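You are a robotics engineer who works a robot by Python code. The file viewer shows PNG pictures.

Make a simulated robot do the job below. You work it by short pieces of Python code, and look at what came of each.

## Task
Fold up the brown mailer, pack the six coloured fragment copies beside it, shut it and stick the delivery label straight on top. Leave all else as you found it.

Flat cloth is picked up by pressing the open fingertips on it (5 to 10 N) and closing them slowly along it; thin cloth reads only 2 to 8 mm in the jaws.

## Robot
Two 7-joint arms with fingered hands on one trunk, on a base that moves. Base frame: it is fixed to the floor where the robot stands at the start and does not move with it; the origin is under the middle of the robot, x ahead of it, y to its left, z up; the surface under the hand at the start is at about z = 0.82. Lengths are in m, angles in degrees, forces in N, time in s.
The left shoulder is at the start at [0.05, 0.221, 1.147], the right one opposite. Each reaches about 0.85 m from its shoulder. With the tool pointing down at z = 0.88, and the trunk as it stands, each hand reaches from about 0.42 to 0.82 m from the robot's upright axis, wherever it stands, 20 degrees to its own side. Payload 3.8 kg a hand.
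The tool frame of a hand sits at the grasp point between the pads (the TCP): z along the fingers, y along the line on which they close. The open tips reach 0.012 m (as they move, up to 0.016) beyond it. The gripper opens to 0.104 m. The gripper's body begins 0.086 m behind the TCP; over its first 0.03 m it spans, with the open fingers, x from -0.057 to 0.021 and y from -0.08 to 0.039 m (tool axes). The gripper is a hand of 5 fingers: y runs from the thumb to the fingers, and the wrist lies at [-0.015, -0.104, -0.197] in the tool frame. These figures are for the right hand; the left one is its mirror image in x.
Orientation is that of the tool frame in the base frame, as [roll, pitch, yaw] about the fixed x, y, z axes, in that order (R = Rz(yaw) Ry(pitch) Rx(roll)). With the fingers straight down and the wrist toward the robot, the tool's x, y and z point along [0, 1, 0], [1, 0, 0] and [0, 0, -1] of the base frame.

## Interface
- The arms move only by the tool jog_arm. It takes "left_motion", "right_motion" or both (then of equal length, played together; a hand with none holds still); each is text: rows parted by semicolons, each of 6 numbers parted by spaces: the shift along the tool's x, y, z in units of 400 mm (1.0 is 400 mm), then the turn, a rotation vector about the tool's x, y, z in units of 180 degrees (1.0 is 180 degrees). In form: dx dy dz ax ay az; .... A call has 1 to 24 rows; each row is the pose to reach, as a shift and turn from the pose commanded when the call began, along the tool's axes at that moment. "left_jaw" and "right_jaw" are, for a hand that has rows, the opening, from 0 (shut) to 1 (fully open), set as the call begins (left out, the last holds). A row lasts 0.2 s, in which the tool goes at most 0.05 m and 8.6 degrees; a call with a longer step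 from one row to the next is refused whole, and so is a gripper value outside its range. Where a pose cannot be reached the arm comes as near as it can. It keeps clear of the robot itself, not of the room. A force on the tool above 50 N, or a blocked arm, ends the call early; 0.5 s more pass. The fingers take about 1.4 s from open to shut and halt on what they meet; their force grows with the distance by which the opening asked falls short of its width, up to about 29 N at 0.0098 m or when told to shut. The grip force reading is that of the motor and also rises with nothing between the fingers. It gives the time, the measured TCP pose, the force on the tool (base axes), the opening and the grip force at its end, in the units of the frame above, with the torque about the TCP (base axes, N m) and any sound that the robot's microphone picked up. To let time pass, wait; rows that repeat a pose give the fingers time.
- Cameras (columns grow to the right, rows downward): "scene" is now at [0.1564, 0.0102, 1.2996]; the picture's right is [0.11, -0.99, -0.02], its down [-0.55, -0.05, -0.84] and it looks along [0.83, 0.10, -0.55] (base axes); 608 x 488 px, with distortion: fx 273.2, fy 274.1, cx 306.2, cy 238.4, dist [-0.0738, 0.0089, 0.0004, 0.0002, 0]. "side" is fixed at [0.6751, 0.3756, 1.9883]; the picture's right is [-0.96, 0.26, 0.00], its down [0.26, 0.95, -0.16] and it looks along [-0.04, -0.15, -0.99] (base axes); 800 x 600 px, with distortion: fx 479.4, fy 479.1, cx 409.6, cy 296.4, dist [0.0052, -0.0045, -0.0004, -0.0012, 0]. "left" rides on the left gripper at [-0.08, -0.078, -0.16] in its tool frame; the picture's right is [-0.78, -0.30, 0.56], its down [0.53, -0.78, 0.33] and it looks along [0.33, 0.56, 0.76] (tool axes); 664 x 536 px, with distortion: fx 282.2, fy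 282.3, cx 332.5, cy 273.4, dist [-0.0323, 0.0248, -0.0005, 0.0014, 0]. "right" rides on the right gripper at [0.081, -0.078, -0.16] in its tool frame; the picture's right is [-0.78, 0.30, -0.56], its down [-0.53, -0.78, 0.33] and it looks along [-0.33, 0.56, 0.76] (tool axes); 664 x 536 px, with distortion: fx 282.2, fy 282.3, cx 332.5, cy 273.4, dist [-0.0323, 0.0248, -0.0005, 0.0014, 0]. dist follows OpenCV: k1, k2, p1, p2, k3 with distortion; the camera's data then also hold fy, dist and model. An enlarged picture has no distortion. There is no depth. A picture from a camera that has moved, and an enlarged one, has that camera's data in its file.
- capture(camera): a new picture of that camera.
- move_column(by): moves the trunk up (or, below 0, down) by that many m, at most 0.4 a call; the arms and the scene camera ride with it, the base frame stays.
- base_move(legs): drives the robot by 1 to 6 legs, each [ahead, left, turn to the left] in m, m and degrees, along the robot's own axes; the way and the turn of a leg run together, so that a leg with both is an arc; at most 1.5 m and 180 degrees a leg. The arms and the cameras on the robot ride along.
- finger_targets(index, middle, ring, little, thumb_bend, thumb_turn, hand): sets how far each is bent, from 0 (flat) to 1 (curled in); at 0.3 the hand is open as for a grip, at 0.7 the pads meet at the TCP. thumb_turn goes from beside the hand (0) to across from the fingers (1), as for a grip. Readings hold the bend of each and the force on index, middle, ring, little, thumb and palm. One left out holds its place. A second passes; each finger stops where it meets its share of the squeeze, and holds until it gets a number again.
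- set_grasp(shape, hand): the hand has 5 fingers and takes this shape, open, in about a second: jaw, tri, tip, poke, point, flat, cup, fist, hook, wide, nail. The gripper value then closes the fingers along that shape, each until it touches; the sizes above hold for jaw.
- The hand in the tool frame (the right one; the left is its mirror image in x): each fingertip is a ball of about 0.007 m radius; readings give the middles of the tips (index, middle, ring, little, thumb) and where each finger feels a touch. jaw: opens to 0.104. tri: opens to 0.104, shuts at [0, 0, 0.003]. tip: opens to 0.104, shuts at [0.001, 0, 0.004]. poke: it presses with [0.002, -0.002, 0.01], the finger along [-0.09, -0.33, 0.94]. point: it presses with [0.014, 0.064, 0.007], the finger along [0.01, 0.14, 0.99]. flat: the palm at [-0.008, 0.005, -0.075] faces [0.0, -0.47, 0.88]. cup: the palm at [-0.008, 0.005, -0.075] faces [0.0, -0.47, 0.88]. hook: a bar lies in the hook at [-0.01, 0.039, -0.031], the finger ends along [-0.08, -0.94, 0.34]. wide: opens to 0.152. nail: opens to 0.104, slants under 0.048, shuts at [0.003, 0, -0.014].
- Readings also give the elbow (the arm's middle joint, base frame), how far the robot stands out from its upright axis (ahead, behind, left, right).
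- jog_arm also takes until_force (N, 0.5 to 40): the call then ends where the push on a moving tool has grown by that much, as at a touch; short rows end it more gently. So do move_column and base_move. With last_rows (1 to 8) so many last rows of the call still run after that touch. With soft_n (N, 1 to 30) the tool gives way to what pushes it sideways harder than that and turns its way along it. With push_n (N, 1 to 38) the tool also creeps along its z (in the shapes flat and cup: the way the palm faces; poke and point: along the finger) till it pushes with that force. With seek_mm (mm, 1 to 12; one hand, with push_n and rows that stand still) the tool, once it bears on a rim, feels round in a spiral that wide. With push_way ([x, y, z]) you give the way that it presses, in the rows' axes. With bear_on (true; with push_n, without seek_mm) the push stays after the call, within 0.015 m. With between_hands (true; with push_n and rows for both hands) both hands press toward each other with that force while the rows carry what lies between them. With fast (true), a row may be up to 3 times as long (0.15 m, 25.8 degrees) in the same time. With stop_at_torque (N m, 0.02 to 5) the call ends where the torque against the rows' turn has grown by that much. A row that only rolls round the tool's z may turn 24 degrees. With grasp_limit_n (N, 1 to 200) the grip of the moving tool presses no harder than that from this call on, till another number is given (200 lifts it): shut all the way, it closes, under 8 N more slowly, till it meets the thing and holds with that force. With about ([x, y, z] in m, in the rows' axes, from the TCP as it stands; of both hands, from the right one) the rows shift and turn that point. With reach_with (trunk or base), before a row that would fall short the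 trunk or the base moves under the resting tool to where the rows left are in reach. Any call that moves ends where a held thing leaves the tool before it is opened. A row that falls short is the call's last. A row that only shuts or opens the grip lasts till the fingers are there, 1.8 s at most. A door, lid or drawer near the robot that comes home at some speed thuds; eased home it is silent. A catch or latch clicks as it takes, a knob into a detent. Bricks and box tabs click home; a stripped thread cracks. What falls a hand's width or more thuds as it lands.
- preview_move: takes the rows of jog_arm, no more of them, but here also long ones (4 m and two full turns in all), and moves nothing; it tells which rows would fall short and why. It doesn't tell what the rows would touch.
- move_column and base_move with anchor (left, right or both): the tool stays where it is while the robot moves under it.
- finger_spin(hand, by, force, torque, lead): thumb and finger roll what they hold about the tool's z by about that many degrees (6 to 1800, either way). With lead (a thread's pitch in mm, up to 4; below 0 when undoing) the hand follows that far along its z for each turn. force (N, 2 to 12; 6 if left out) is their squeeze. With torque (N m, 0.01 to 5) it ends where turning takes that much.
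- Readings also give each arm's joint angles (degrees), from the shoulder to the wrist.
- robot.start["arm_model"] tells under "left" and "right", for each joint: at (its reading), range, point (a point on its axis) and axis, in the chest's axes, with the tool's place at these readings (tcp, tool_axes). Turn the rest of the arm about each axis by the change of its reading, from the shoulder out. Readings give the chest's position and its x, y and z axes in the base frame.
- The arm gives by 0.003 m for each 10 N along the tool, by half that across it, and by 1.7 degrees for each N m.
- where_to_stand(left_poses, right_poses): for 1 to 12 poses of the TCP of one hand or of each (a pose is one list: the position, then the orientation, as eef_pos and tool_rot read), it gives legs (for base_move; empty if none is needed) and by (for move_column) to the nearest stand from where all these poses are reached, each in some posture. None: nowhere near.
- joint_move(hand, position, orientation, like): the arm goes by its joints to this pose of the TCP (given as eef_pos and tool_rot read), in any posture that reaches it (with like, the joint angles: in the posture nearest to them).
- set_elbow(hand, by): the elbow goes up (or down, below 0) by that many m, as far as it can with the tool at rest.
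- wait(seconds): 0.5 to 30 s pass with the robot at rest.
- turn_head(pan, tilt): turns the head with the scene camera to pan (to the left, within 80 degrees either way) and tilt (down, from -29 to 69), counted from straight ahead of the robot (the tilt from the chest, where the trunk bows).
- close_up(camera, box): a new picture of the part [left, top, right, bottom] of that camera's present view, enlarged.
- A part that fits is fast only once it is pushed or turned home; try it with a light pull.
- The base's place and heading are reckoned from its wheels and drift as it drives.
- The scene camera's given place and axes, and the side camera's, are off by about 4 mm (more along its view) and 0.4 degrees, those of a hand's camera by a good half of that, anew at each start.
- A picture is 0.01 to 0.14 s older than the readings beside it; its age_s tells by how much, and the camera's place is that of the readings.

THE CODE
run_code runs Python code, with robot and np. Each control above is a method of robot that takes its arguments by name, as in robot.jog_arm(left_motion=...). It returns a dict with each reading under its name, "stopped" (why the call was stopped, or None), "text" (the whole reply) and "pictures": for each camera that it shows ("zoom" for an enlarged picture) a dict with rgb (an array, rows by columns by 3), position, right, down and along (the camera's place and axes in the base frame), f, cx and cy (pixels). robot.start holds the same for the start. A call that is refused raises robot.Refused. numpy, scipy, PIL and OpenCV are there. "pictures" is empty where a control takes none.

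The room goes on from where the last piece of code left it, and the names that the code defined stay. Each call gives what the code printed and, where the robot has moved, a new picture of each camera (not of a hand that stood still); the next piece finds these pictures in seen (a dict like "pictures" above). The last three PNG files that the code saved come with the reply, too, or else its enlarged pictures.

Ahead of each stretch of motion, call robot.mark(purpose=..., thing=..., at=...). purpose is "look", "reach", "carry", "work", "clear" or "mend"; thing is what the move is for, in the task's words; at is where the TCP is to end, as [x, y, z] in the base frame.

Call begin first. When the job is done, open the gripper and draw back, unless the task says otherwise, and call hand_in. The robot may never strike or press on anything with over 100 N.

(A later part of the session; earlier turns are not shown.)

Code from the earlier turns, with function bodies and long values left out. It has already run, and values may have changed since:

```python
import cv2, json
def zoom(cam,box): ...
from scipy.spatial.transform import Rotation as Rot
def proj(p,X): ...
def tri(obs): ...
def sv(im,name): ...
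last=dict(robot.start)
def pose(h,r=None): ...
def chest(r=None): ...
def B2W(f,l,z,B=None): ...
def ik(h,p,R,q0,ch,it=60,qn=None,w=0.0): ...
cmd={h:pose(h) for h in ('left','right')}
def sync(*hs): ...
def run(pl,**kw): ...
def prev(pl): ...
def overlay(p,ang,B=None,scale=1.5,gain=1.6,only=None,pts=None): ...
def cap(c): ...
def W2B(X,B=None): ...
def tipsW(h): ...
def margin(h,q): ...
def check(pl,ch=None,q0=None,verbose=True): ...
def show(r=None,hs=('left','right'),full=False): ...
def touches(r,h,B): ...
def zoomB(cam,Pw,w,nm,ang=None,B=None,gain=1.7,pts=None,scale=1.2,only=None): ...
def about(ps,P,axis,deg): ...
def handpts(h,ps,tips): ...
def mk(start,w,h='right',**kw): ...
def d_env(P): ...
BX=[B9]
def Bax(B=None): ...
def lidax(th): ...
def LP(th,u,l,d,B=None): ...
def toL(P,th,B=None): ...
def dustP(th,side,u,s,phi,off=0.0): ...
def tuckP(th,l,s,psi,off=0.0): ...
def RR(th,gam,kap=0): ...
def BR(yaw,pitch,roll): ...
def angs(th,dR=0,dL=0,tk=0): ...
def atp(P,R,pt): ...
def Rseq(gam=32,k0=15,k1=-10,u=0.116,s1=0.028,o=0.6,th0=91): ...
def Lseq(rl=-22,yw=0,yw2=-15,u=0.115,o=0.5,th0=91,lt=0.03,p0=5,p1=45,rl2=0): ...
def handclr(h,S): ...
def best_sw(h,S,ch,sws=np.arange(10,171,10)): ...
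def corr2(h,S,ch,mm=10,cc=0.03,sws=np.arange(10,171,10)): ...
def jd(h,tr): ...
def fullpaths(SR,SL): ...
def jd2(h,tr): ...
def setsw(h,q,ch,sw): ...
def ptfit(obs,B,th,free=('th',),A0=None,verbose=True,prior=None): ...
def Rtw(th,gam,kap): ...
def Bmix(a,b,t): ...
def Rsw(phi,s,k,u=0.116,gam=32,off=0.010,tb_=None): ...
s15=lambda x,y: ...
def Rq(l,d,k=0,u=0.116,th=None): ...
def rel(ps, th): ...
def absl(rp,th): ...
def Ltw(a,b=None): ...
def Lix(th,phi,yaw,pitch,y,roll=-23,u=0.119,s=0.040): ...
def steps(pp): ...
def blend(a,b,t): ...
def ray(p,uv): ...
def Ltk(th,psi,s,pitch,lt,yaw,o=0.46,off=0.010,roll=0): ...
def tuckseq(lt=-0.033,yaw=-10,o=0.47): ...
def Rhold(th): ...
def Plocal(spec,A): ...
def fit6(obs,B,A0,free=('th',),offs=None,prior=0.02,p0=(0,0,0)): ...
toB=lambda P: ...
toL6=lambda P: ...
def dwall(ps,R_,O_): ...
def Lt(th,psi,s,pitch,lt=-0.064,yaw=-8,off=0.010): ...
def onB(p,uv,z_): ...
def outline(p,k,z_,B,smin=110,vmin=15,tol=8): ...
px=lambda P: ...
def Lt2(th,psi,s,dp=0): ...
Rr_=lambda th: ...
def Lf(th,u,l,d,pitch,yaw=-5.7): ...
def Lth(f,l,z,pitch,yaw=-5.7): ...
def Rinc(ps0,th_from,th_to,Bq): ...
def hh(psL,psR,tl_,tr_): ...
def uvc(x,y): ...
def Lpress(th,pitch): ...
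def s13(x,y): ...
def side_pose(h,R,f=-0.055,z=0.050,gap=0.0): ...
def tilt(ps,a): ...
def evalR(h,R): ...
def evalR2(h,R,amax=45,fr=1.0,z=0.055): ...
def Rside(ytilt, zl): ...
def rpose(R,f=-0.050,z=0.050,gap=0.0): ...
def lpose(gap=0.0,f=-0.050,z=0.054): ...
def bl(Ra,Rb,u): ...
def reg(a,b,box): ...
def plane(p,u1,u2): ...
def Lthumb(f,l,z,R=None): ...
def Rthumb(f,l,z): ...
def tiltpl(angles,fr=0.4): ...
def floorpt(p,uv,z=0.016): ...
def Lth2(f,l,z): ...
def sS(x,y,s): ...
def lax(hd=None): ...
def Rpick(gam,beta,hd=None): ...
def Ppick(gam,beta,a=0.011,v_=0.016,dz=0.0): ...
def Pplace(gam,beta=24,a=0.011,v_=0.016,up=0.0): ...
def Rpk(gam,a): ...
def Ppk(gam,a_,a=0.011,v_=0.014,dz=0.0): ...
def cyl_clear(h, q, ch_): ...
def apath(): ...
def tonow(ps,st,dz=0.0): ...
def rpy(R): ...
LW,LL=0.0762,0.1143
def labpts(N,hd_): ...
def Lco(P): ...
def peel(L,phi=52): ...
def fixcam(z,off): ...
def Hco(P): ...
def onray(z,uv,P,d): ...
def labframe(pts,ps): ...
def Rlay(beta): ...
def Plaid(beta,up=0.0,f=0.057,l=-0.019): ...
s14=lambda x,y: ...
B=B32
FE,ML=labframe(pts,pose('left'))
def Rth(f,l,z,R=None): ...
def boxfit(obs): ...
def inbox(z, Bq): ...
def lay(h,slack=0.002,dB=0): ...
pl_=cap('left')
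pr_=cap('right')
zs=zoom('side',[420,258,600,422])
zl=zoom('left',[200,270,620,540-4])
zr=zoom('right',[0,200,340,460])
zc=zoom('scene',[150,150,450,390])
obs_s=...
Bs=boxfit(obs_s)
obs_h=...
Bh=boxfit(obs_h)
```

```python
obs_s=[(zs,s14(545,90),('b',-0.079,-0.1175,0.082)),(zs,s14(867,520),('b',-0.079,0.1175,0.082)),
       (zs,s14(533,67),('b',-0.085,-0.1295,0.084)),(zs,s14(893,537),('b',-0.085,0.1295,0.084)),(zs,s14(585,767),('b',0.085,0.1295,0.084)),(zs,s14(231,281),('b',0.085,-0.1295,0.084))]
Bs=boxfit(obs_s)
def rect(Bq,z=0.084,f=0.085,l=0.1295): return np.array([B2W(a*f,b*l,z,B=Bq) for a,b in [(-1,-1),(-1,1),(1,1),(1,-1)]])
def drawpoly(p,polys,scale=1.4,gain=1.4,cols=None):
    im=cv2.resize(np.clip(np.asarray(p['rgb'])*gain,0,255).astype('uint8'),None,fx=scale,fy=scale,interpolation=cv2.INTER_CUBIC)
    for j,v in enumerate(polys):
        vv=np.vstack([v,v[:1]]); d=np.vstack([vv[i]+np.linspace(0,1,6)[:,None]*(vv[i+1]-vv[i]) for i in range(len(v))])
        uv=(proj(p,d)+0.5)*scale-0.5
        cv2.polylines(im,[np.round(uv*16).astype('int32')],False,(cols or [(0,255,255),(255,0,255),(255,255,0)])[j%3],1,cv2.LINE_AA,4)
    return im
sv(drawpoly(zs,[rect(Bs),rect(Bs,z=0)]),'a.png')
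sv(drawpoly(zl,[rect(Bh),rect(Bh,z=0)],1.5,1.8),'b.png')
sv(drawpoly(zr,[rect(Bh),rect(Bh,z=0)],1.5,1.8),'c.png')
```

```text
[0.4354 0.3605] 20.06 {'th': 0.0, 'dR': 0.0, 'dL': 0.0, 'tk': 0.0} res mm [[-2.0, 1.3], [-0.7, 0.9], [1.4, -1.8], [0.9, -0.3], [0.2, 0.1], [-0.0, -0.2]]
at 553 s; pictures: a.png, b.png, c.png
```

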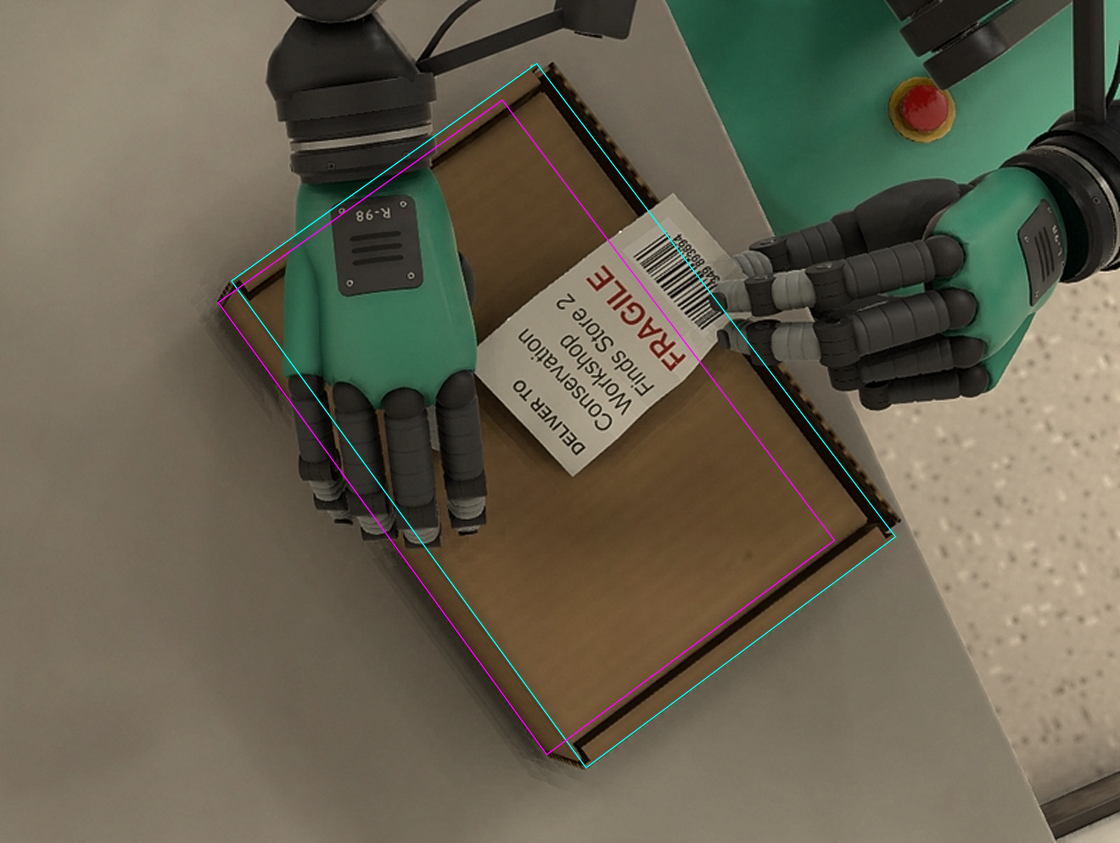

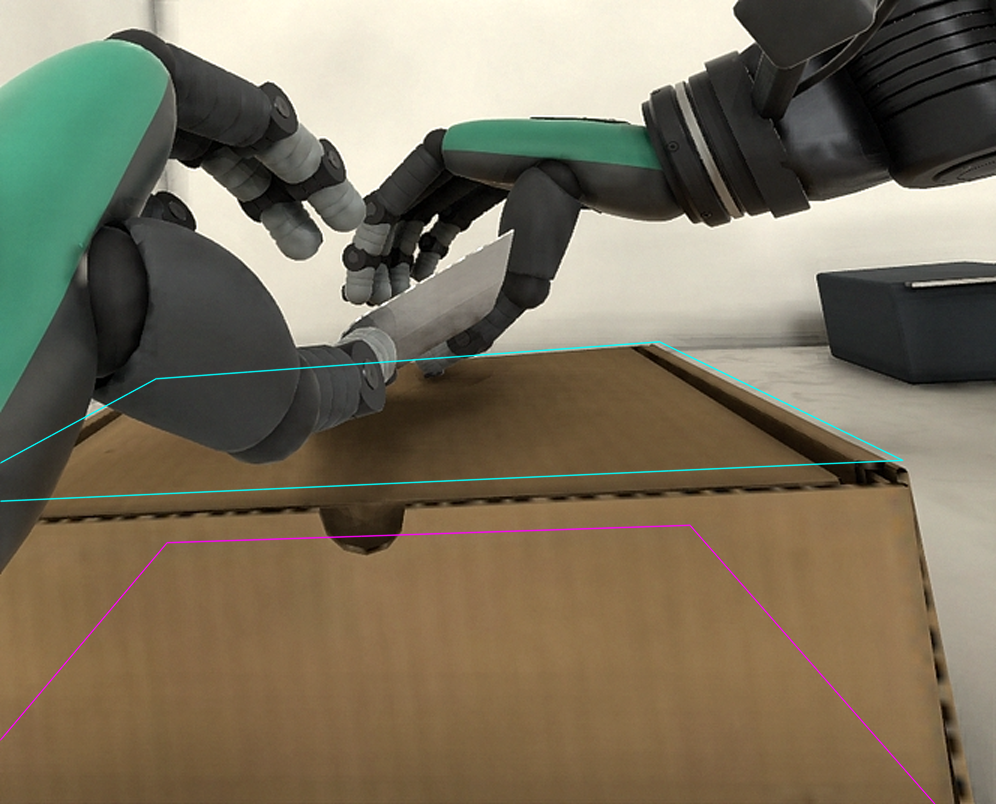

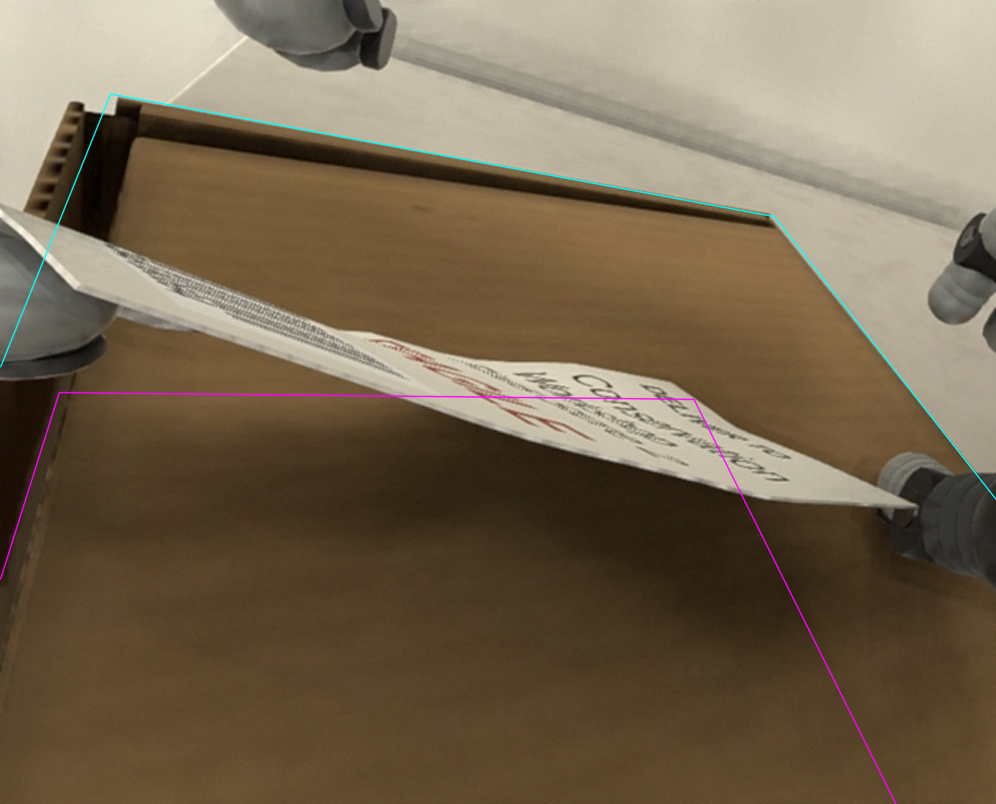

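```python
obs_h=[(zl,s15(903,469),('b',-0.085,-0.1295,0.082)),(zl,s15(655,345),('b',0.085,-0.1295,0.083)),
       (zr,s15(120,99),('b',-0.085,0.1295,0.082)),(zr,s15(768,213),('b',0.085,0.1295,0.083)),(zr,s15(134,138),('b',-0.079,0.1175,0.079))]
Bh=boxfit(obs_h)
B33=((np.array(Bh[0])+np.array(Bs[0])+[0.008,-0.0055])/2,(Bh[1]+Bs[1]-0.9)/2); print(B33)
B=B33; BX[0]=B
zs2=zoom('side',[488,290,556,358])
zl2=zoom('left',[320,345,440,440])
sv(overlay(zs2,None,B,scale=1.4,gain=1.5),'a.png'); sv(overlay(zl2,None,B,scale=1.5,gain=1.9),'b.png')
zc2=zoom('scene',[160,270,230,340]); sv(overlay(zc2,None,B,scale=1.5,gain=1.4),'c.png')
```

```text
[0.4411 0.3514] 17.88 {'th': 0.0, 'dR': 0.0, 'dL': 0.0, 'tk': 0.0} res mm [[-1.9, 0.2], [1.0, -0.7], [-3.0, -0.1], [1.5, 1.4], [1.5, 0.3]]
(array([0.44227106, 0.35322551]), np.float64(18.520560002723986))
at 553 s; pictures: a.png, b.png, c.png
```

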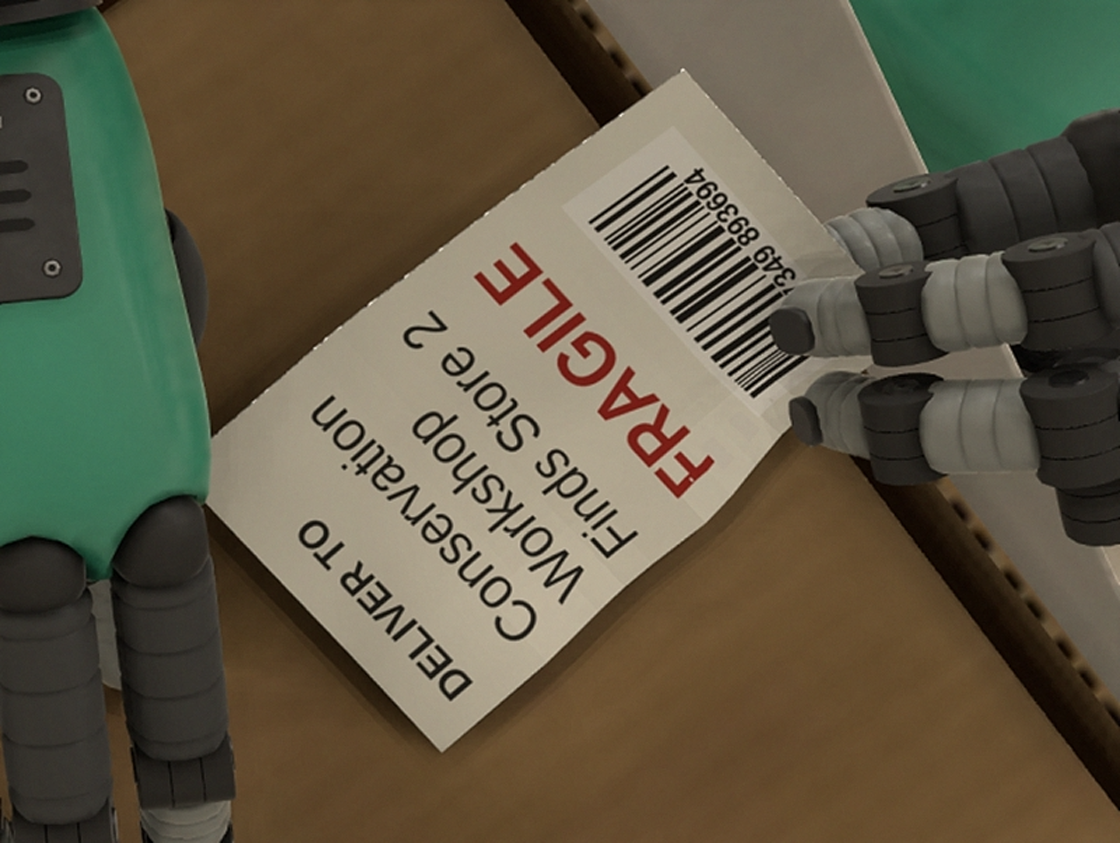

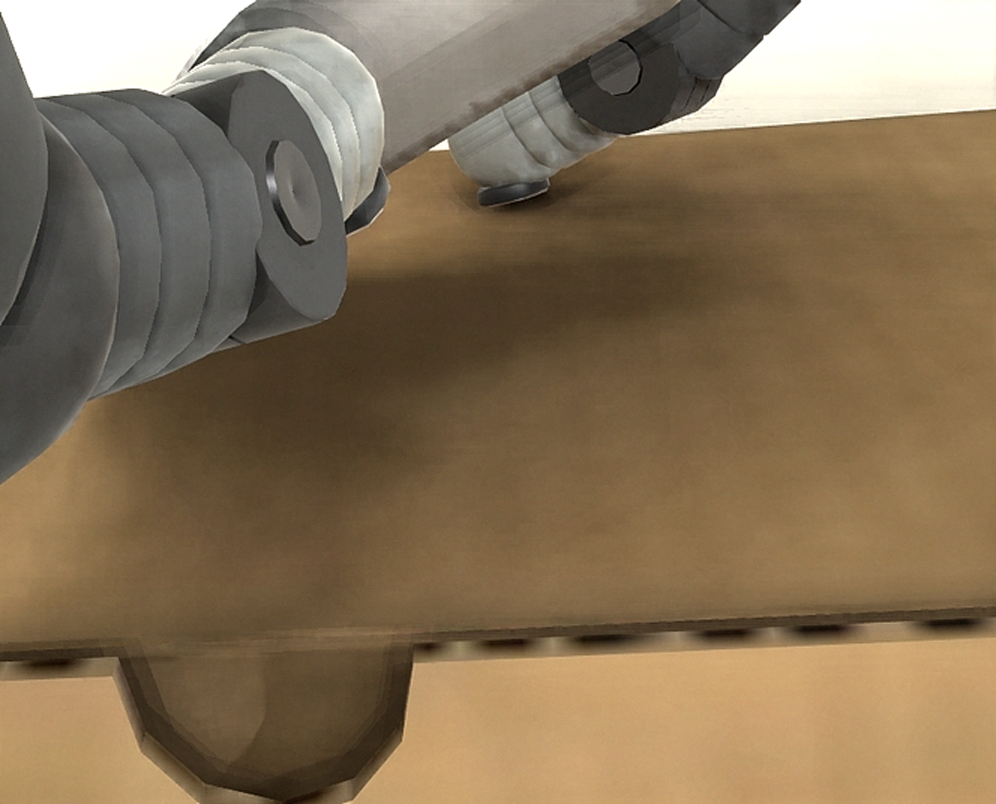

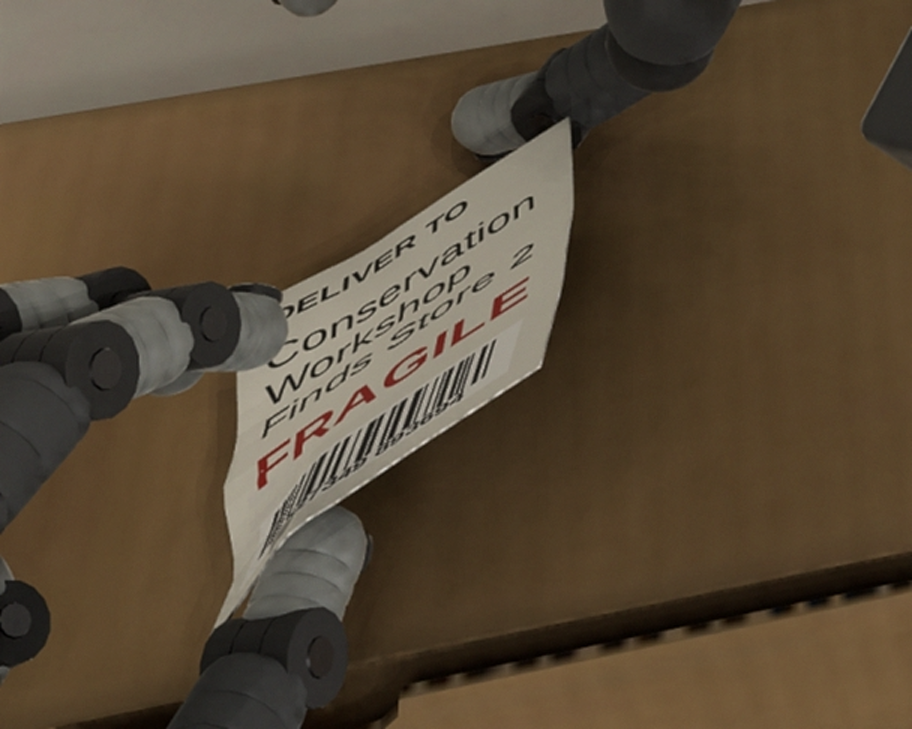

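```python
zsb=inbox(zs2,Bs)
# scene camera: register on the box
obs_c=[(zc,s15(322,583),('b',-0.088,-0.1295,0.0)),(zc,s15(310,513),('b',-0.085,-0.1295,0.082))]
for nm,o in dict(nearR=[(zsb,s14(684,69)),(zl,s15(514,231)),(zr,s15(76,288))],nearRc=[(zc2,s15(541,368)),(zl,s15(514,231)),(zr,s15(76,288))],
    farL=[(zsb,s14(443,751)),(zr,s15(673,381))],
    farR=[(zc2,s15(568,118)),(zr,s15(916,507))],farR2=[(zl,s15(490,314)),(zr,s15(916,507))],
    L1=[(zsb,s14(545,668)),(zr,s15(561,362))],L3=[(zsb,s14(706,523)),(zr,s15(362,331))],L3c=[(zsb,s14(706,523)),(zc2,s15(224,483))],
    R1=[(zc2,s15(574,210)),(zr,s15(765,497))]).items():
    r_=tri(o); P=r_[0] if isinstance(r_,tuple) else r_
    print(nm,np.round(W2B(P,B)*1000,1), r_[1] if isinstance(r_,tuple) else '')
print(np.round([W2B(p,B)*1000 for p in tipsW('left')]))
print(np.round([W2B(p,B)*1000 for p in tipsW('right')]))
```

```text
nearR [-78.1 -49.7 147.4] [0.0023, 0.0029, 0.0022]
nearRc [-77.1 -49.1 147.1] [0.0026, 0.0034, 0.0013]
farL [13.9 27.  83.9] [0.0003, 0.0003]
farR [ 31.9 -37.9 105.7] [0.0001, 0.0001]
farR2 [ 19.8 -48.6 113.6] [0.0027, 0.0027]
L1 [-10.6  26.2  88. ] [0.0009, 0.0009]
L3 [-47.   20.9  97.5] [0.0003, 0.0003]
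L3c [-47.   21.1  98.9] [0.0002, 0.0002]
R1 [ -6.4 -42.7 116.1] [0.0004, 0.0004]
[[ -69.   -0.  158.]
 [ -66.   15.  150.]
 [-123.   44.  137.]
 [-127.   56.  134.]
 [ -85.   -6.  116.]]
[[ 69.  11. 123.]
 [ 84.   3. 121.]
 [ 97.  -6. 120.]
 [109. -21. 128.]
 [ 51. -21.  92.]]
at 553 s; pictures: none, as the robot has not moved
```

```python
bw=lambda v:B2W(*(np.array(v)/1000),B=B)
a_=np.array([71.6,6.8,-31.]); a_/=np.linalg.norm(a_); b_=np.array([-15,66,-29.]); b_-=a_*(a_@b_); b_/=np.linalg.norm(b_)
nR=np.array([-78,-49.5,147.])
pts=dict(nearR=bw(nR),farR=bw(nR+114.3*a_),farL=bw(nR+114.3*a_+76.2*b_))
FE0,ML0=FE.copy(),ML.copy()
FE,ML=labframe(pts,pose('left'))
print('FE old/new',np.round(FE0*1000),np.round(FE*1000)); print(np.round(ML0,2)); print(np.round(ML,2))
print('rel rot in label axes',np.round(np.degrees(Rot.from_matrix(ML0.T@ML).as_rotvec()),1))
tl=np.array(last['left_fingertips']); tr=np.array(last['right_fingertips'])
sync('left')
for beta in (15,20,25):
    for (f,l,up) in [(0.012,-0.008,0.022),(0.057,-0.019,0.0),(0.062,-0.019,-0.012)]:
        ps=Plaid(beta,up,f,l); q,ep,er,_=ik('left',ps[0],ps[1],np.array(last['left_joint angles'],float),chest())
        P,rad,nm=handpts('left',ps,tl); Pb=np.array([W2B(p,B) for p in P]); m=Pb[:,0]>-0.094-rad
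        i=np.argmin(np.where(m,Pb[:,2]-rad,9))
        print(beta,(f,l,up),'thumb',np.round(W2B(ps[0]+ps[1]@tl[4],B)*1000),'idx',np.round(W2B(ps[0]+ps[1]@tl[0],B)*1000),np.round(q).astype(int),round(ep,4),round(margin('left',q),1),'low',nm[i],round((Pb[i,2]-rad[i])*1000),np.round(rpy(ps[1])))
```

```text
FE old/new [ 36. -38.  89.] [ 38.  -7. 101.]
[[ 0.48  0.87 -0.08]
 [-0.36  0.28  0.89]
 [ 0.8  -0.4   0.45]]
[[ 0.48  0.87  0.13]
 [ 0.05 -0.18  0.98]
 [ 0.88 -0.46 -0.13]]
rel rot in label axes [-27.  -24.2  -1.1]
15 (0.012, -0.008, 0.022) thumb [-92.   7. 125.] idx [-82.  -8. 166.] [ 35  70 -74 122  88  50 -37] 0.0 22.2 low thumb 116 [111.  -0.  79.]
15 (0.057, -0.019, 0.0) thumb [-47.  -4. 103.] idx [-37. -19. 144.] [ 38  62 -74 111  86  47 -33] 0.0 33.2 low thumb 86 [111.  -0.  79.]
15 (0.062, -0.019, -0.012) thumb [-42.  -4.  91.] idx [-32. -19. 132.] [ 38  60 -75 108  85  47 -32] 0.0 36.1 low thumb 74 [111.  -0.  79.]
20 (0.012, -0.008, 0.022) thumb [-90.   7. 134.] idx [-76.  -8. 174.] [ 36  73 -72 125  97  45 -40] 0.0 18.8 low thumb 125 [115.   2.  79.]
20 (0.057, -0.019, 0.0) thumb [-45.  -4. 112.] idx [-31. -19. 152.] [ 39  64 -72 114  95  41 -37] 0.0 29.6 low thumb 99 [115.   2.  79.]
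20 (0.062, -0.019, -0.012) thumb [-40.  -4. 100.] idx [-26. -19. 140.] [ 39  62 -73 112  93  42 -35] 0.0 32.4 low thumb 87 [115.   2.  79.]
25 (0.012, -0.008, 0.022) thumb [-87.   7. 142.] idx [-70.  -8. 181.] [ 37  75 -70 128 106  40 -43] 0.0 16.0 low thumb 134 [119.   5.  79.]
25 (0.057, -0.019, 0.0) thumb [-42.  -4. 120.] idx [-25. -19. 159.] [ 40  66 -71 117 104  36 -41] 0.0 26.8 low thumb 111 [119.   5.  79.]
25 (0.062, -0.019, -0.012) thumb [-37.  -4. 108.] idx [-20. -19. 147.] [ 40  64 -71 115 102  36 -39] 0.0 29.5 low thumb 99 [119.   5.  79.]
at 553 s; pictures: none, as the robot has not moved
```

```python
def labpts(ps,n=7):
    p,R=ps; return np.array([p+R@(FE+ML@np.array([-a,v,0])) for a in np.linspace(0,LL,n) for v in np.linspace(-LW/2,LW/2,5)])
goal=Plaid(20,0.024,0.010,-0.006)
pl={'left':mk(cmd['left'],[goal],h='left',n=7)}
Pr,rr,nr=handpts('right',pose('right'),tr)
for ps in [cmd['left']]+pl['left']:
    Lp=labpts(ps); D=np.linalg.norm(Lp[:,None]-Pr[None],axis=2)-rr[None]
    print(round(D.min()*1000),np.round(W2B(Lp[4],B)*1000),np.round(W2B(Lp[0],B)*1000),np.round(W2B(ps[0]+ps[1]@tl[4],B)*1000),hh(ps,pose('right'),tl,tr))
print(steps([cmd['left']]+pl['left'])); check(pl); print(prev(pl))
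```

```text
6 [ 8. 28. 73.] [ 26. -40. 102.] [-85.  -6. 116.] (100, 'f0', 'thenar')
7 [ 8. 29. 76.] [ 25. -40. 102.] [-86.  -4. 118.] (100, 'f0', 'thenar')
9 [ 8. 30. 82.] [ 23. -41. 104.] [-87.  -2. 121.] (102, 'f0', 'thenar')
11 [ 9. 31. 88.] [ 20. -42. 105.] [-88.   0. 124.] (101, 'f0', 'cam')
12 [ 9. 32. 93.] [ 17. -43. 106.] [-89.   3. 127.] (99, 'f0', 'cam')
13 [ 9. 32. 99.] [ 14. -44. 107.] [-90.   5. 130.] (97, 'f0', 'cam')
15 [ 10.  32. 105.] [ 11. -44. 108.] [-91.   7. 134.] (95, 'f0', 'cam')
16 [ 10.  32. 108.] [ 10. -44. 108.] [-92.   9. 136.] (94, 'f0', 'cam')
[(0.002, 2.2), (0.004, 4.5), (0.004, 4.5), (0.004, 4.5), (0.004, 4.5), (0.004, 4.5), (0.002, 2.2)]
7 rows {'ik_left': (-0.0, 6, 0.0), 'lim_left': (18.182, 6), 'wall': (0.119, 6, 'left', 'elbow'), 'backwall': (0.407, 0, 'right', 'f3'), 'card': (0.089, 0, 'right', 'j6'), 'table': (0.107, 0, 'left', 'thenar'), 'hands': (0.093, 6, 'f0', 'cam')} {'left': [35, 73, -72, 126, 96, 45, -39]}
every row is in reach
left fingertips at the last pose, as now bent (base frame): [[0.371, 0.323, 0.996], [0.374, 0.339, 0.996], [0.314, 0.367, 0.996], [0.309, 0.38, 0.997], [0.354, 0.333, 0.958]]
at 553 s; pictures: scene, side
```

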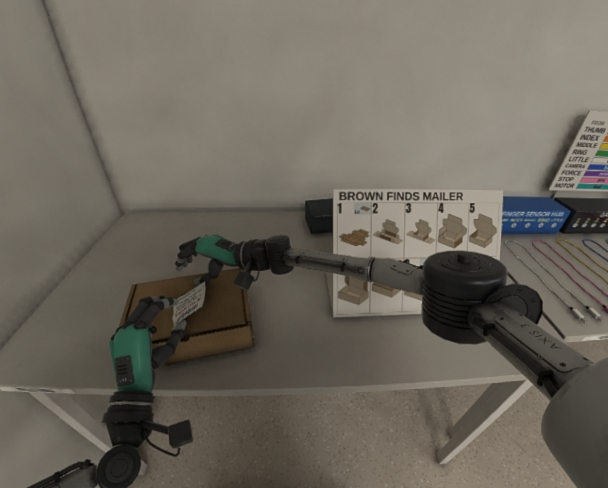

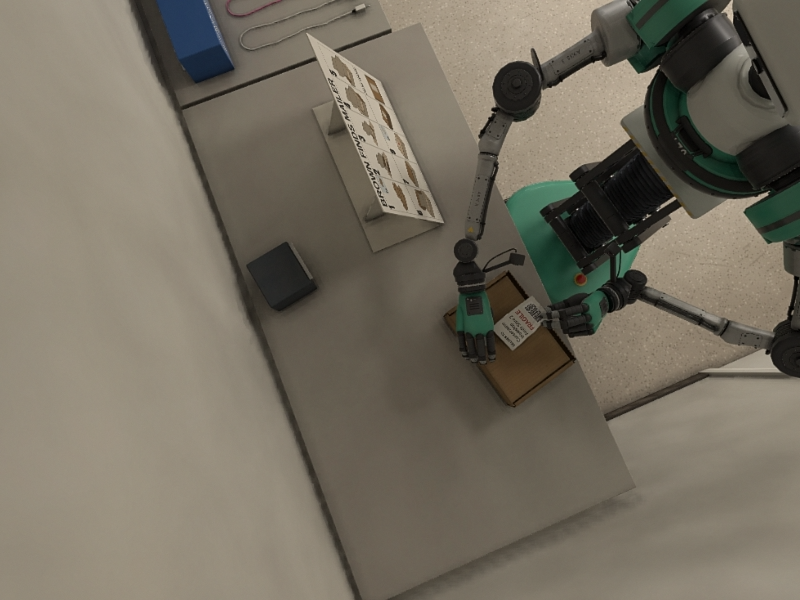

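```python
robot.mark(purpose='mend',thing='delivery label',at=[float(x) for x in goal[0]])
r=run(pl,until_force=3.0); show(r)
def views(tag=''):
    global zs,zl,zr,zc
    zs=zoom('side',[478,280,566,368]); 
    Pm=B2W(-0.02,-0.015,0.10,B=B)
    pc=cap('scene'); u=proj(pc,np.array([Pm]))[0]; zc=zoom('scene',[int(u[0]-42),int(u[1]-34),int(u[0]+42),int(u[1]+34)])
    sv(overlay(zs,None,B,scale=1.4,gain=1.5),'a.png'); sv(overlay(zc,None,B,scale=1.5,gain=1.4),'b.png')
    zr=zoomB('right',Pm,170,'c.png',None,B,gain=1.8,scale=1.5)
views()
```

```text
t 555.9 stopped: None {}
  left [0.3596, 0.3317, 0.9806] [114.8, 2.2, 78.8] F [-0.2, 0.7, -0.4] w 0.0277 ff [0.0, 0.0, 0.1, 0.1, 0.6, 0.0] q [34, 74, -70, 126, 96, 45, -40] elbT [-0.026, 0.574, 1.103]
  right [0.5035, 0.3655, 0.9306] [139.2, -11.7, 169.4] F [-1.8, 0.3, 6.5] w 0.0332 ff [0.1, 0.0, 0.0, 0.0, 5.5, 0.0] q [77, 15, -93, 58, -3, 20, 89] elbT [0.305, -0.143, 1.101]
  >> ['stops so far: 1']
at 556 s; pictures: scene, left, side, a.png, b.png, c.png
```

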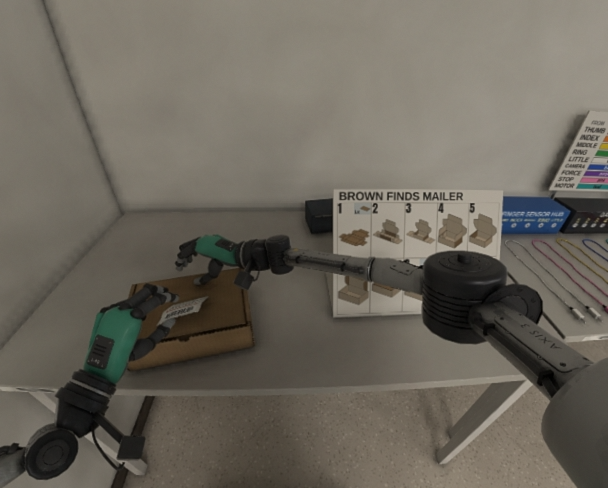

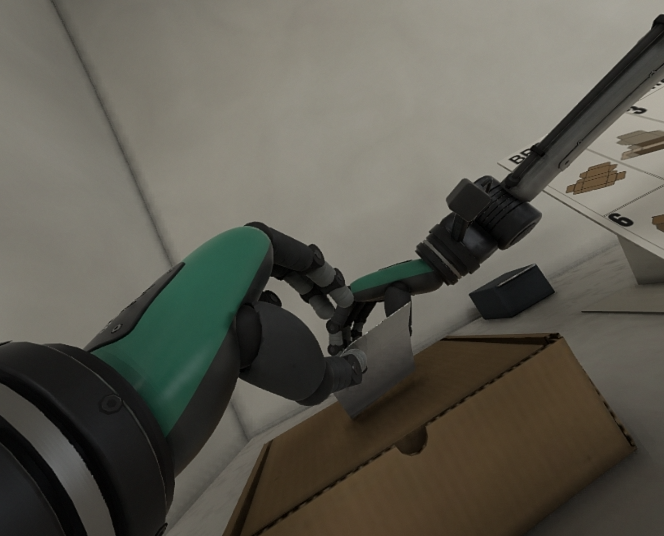

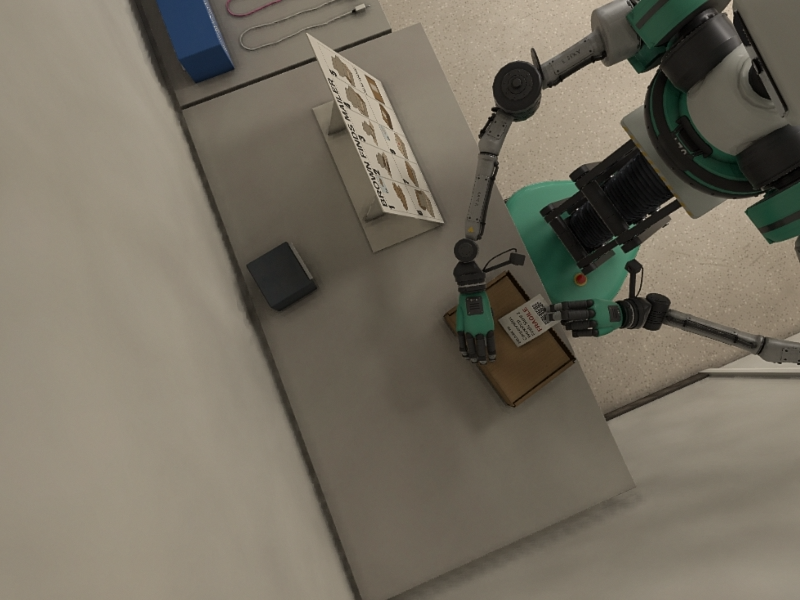

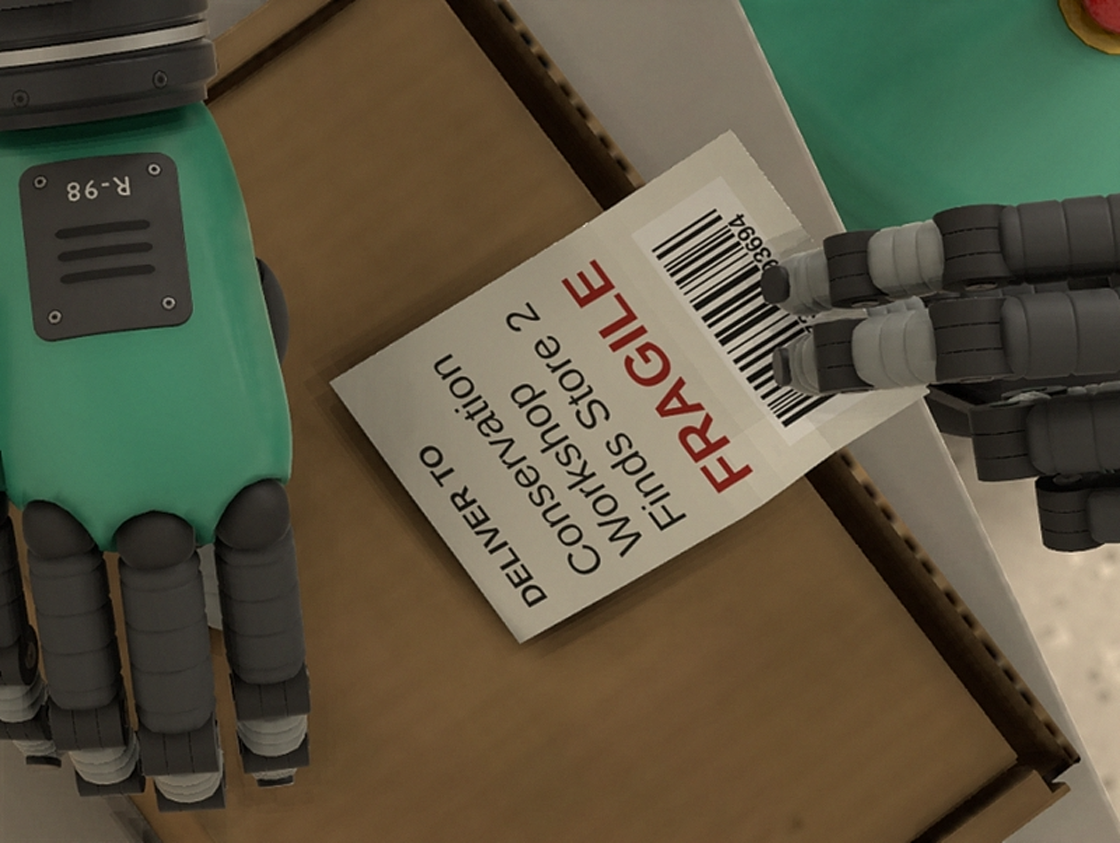

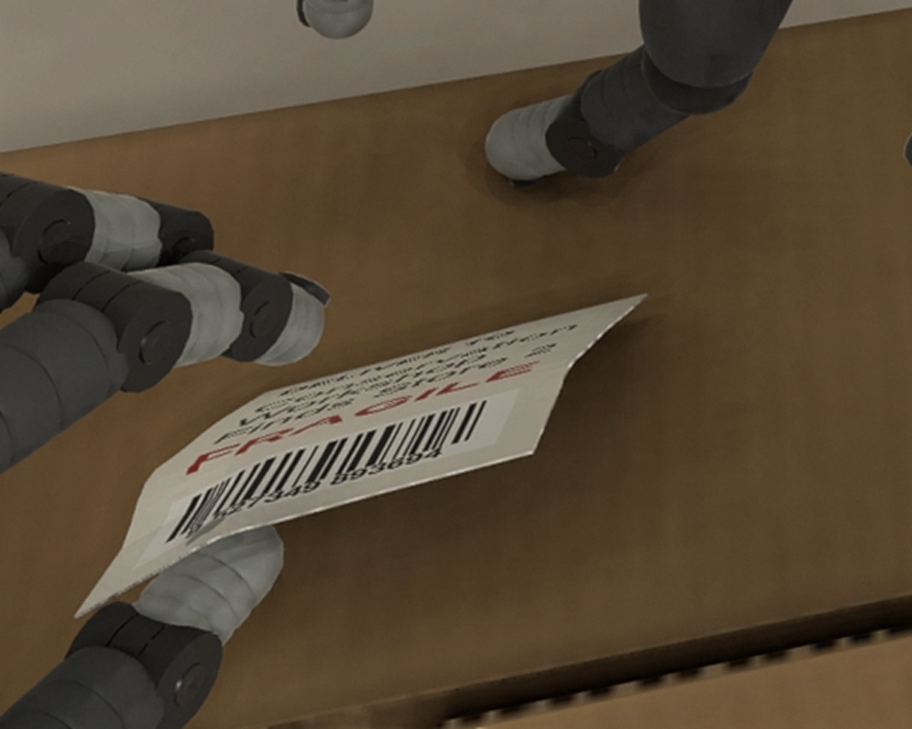

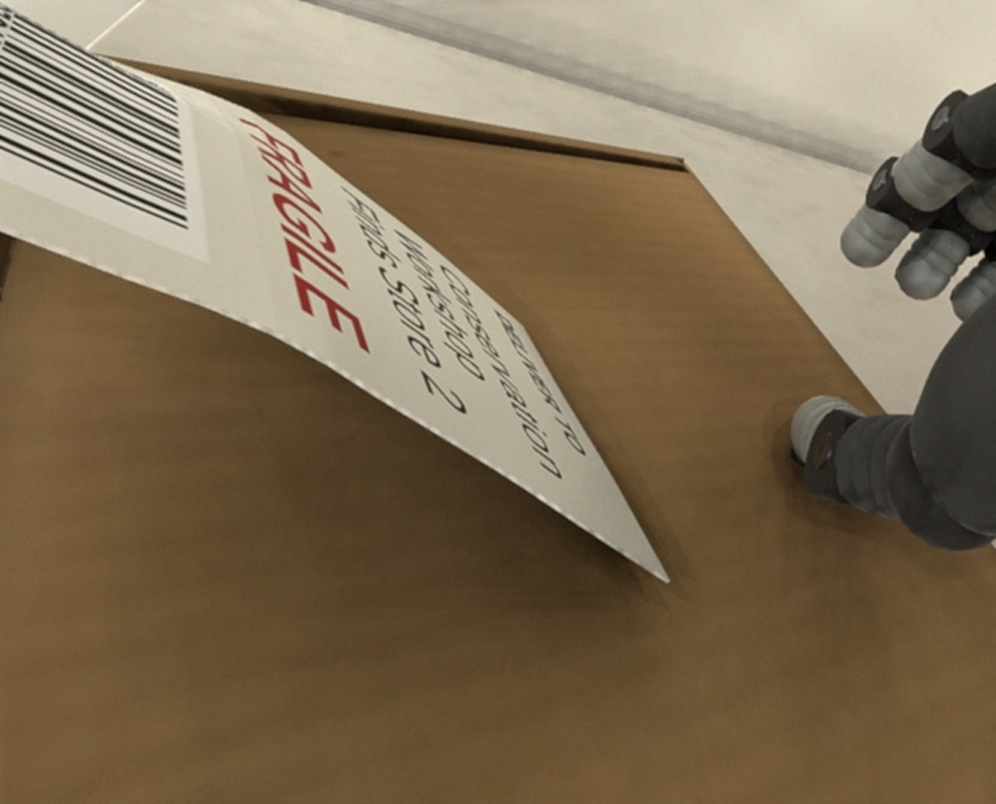

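```python
zsb=inbox(zs,Bs)
def tb(d):
    out={}
    for nm,o in d.items():
        P,res=tri(o); out[nm]=P; print(nm,np.round(W2B(P,B)*1000,1),res)
    return out
pts=tb(dict(farL=[(zsb,s14(521,642)),(zr,s15(522,326))],farR=[(zsb,s14(329,383)),(zr,s15(668,581))],farRc=[(zc,s15(646,294)),(zr,s15(668,581))],
  nearR=[(zsb,s14(729,130)),(zc,s15(533,455))],nearL=[(zsb,s14(930,390)),(zc,s15(77,616))],R2=[(zc,s15(565,378)),(zr,s15(280,337))]))
print(np.round([W2B(p,B)*1000 for p in tipsW('left')])); touches(r,'left',B)
zl=zoom('left',[310,285,460,435]); sv(overlay(zl,None,B,scale=1.5,gain=1.9),'a.png')
```

```text
farL [-0.8 27.5 83.1] [0.0006, 0.0006]
farR [  0.3 -47.4  91.7] [0.0001, 0.0001]
farRc [  3.6 -44.2  87.7] [0.0005, 0.0005]
nearR [-94.  -42.  153.6] [0.0002, 0.0002]
nearL [-98.6  30.8 139.8] [0.0006, 0.0006]
R2 [-57.  -40.2 132.2] [0.0006, 0.0006]
[[ -78.   -6.  178.]
 [ -71.    9.  176.]
 [-119.   54.  176.]
 [-119.   67.  178.]
 [ -92.    8.  137.]]
  touch left 4 [-0.0891  0.0108  0.1436] 0.6
at 556 s; pictures: a.png
```

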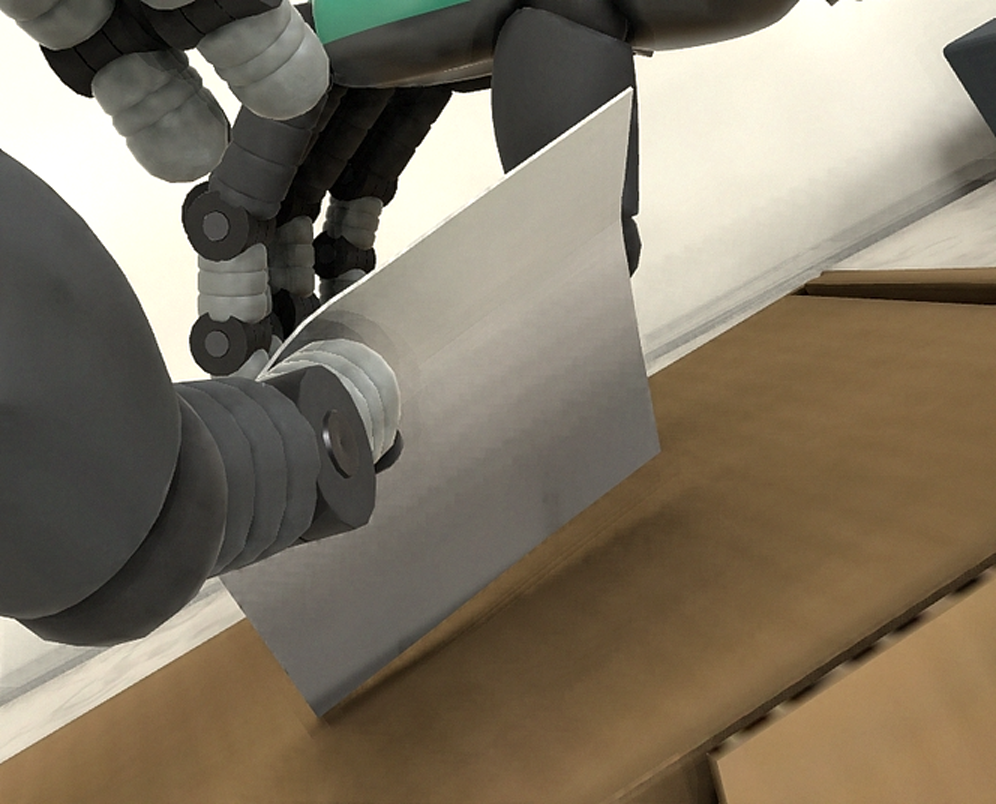

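```python
def Pth(beta,f,l,z): return atp(B2W(f,l,z,B=B),Rlay(beta),tl[4])
tl=np.array(last['left_fingertips'])
Pr,rr,nr=handpts('right',pose('right'),tr)
for beta,f,l,z in [(35,-0.075,0.016,0.200),(42,-0.072,0.016,0.200),(48,-0.072,0.016,0.200)]:
    goal=Pth(beta,f,l,z); pl={'left':mk(cmd['left'],[goal],h='left',n=4,ease=False)}
    out=[]
    for ps in pl['left']:
        th=ps[0]+ps[1]@tl[4]; dm=9
        for db in (-15,0,15,30):
            Lp=labpts(about(ps,th,Bax()[:,1],db)); D=np.linalg.norm(Lp[:,None]-Pr[None],axis=2)-rr[None]; dm=min(dm,D.min())
        out.append((round(dm*1000),hh(ps,pose('right'),tl,tr)[0]))
    print(beta,out,np.round(W2B(labpts(goal)[2],B)*1000),steps([cmd['left']]+pl['left'])); check(pl); print(prev(pl)[:60])
```

```text
35 [(17, 95), (18, 97), (19, 98), (14, 98)] [ 16.   1. 147.] [(0.017, 3.8), (0.017, 3.7), (0.017, 3.8), (0.017, 3.8)]
4 rows {'ik_left': (-0.0, 3, 0.0), 'lim_left': (9.862, 3), 'wall': (0.11, 3, 'left', 'elbow'), 'backwall': (0.407, 3, 'right', 'f3'), 'card': (0.089, 0, 'right', 'j6'), 'table': (0.153, 0, 'left', 'thenar'), 'hands': (0.094, 0, 'f0', 'cam')} {'left': [47, 81, -64, 134, 142, 29, -60]}
every row is in reach
left fingertips at the last pose, as n
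42 [(16, 95), (19, 96), (20, 92), (22, 91)] [ 12.   1. 136.] [(0.017, 5.5), (0.017, 5.5), (0.017, 5.5), (0.017, 5.5)]
4 rows {'ik_left': (-0.0, 3, 0.0), 'lim_left': (1.149, 3), 'wall': (0.11, 3, 'left', 'elbow'), 'backwall': (0.407, 3, 'right', 'f3'), 'card': (0.089, 0, 'right', 'j6'), 'table': (0.154, 0, 'left', 'thenar'), 'hands': (0.089, 3, 'f0', 'palm1')} {'left': [53, 80, -66, 133, 163, 26, -73]}
every row is in reach
left fingertips at the last pose, as n
48 [(15, 95), (17, 95), (20, 90), (23, 87)] [  5.   1. 128.] [(0.017, 7.0), (0.017, 7.0), (0.017, 7.0), (0.017, 7.0)]
4 rows {'ik_left': (-0.0, 3, 0.0), 'lim_left': (0.0, 3), 'wall': (0.11, 2, 'left', 'elbow'), 'backwall': (0.407, 3, 'right', 'f3'), 'card': (0.089, 0, 'right', 'j6'), 'table': (0.156, 0, 'left', 'thenar'), 'hands': (0.086, 3, 'f0', 'palm1')} {'left': [127, 76, -139, 133, 164, 27, -58]}
every row is in reach
left fingertips at the last pose, as n
at 556 s; pictures: scene, side
```

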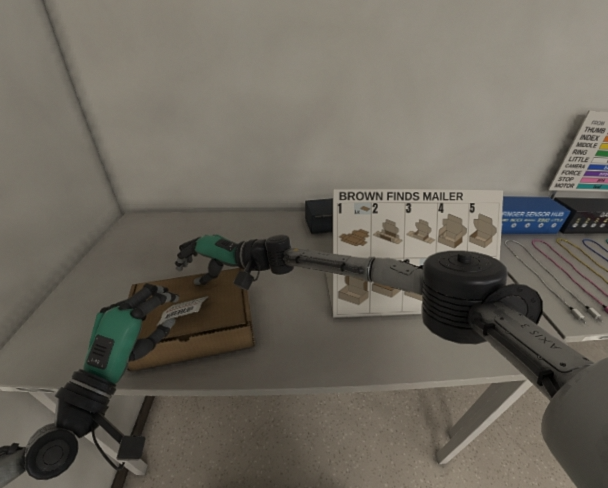

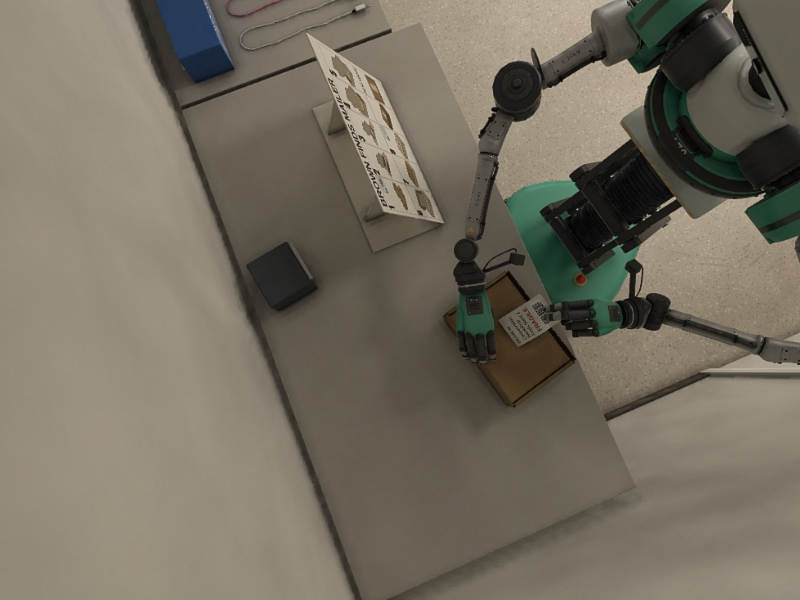

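```python
goal=Pth(30,-0.080,0.018,0.198); pl={'left':mk(cmd['left'],[goal],h='left',n=3,ease=False)}
dm=9
for ps in pl['left']:
    th=ps[0]+ps[1]@tl[4]
    for db in (-15,0,15,30):
        Lp=labpts(about(ps,th,Bax()[:,1],db)); D=np.linalg.norm(Lp[:,None]-Pr[None],axis=2)-rr[None]; dm=min(dm,D.min())
print(dm); check(pl)
assert dm>0.012 and prev(pl).startswith('every row')
robot.mark(purpose='mend',thing='delivery label',at=[float(x) for x in goal[0]])
r=run(pl); show(r); touches(r,'left',B)
def views(Pm=None,wl=90):
    global zs,zl,zr,zc
    Pm=B2W(-0.02,-0.015,0.10,B=B) if Pm is None else Pm
    pc=cap('side'); u=proj(pc,np.array([Pm]))[0]+[3,2]; zs=zoom('side',[int(u[0]-56),int(u[1]-42),int(u[0]+56),int(u[1]+42)])
    pc=cap('scene'); u=proj(pc,np.array([Pm]))[0]; zc=zoom('scene',[int(u[0]-48),int(u[1]-39),int(u[0]+48),int(u[1]+39)])
    sv(overlay(zs,None,B,scale=1.4,gain=1.5),'a.png'); sv(overlay(zc,None,B,scale=1.5,gain=1.4),'b.png')
    zl=zoomB('left',Pm,wl,'c.png',None,B,gain=1.8,scale=1.5)
views(B2W(-0.035,0.0,0.16,B=B),110)
```

```text
0.014028537029838285
3 rows {'ik_left': (-0.0, 2, 0.0), 'lim_left': (9.665, 2), 'wall': (0.11, 2, 'left', 'elbow'), 'backwall': (0.407, 2, 'right', 'f3'), 'card': (0.089, 0, 'right', 'j6'), 'table': (0.157, 0, 'left', 'thenar'), 'hands': (0.095, 0, 'f0', 'cam')} {'left': [43, 81, -64, 134, 127, 32, -51]}
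t 557.0 stopped: None {}
  left [0.3729, 0.3448, 1.0413] [123.7, 6.6, 79.6] F [-0.4, -0.7, 0.7] w 0.0269 ff [0.0, 0.1, 0.0, 0.0, 0.7, 0.0] q [43, 81, -63, 135, 128, 32, -53] elbT [-0.037, 0.585, 1.147]
  right [0.5035, 0.3656, 0.9302] [139.2, -11.7, 169.4] F [-0.8, 1.2, 4.2] w 0.0344 ff [0.0, 0.0, 0.0, 0.0, 4.8, 0.1] q [77, 15, -93, 58, -3, 20, 88] elbT [0.304, -0.142, 1.103]
  >> ['stops so far: 1']
  touch left 4 [-0.0755  0.0189  0.2049] 0.7
at 557 s; pictures: scene, left, side, a.png, b.png, c.png
```

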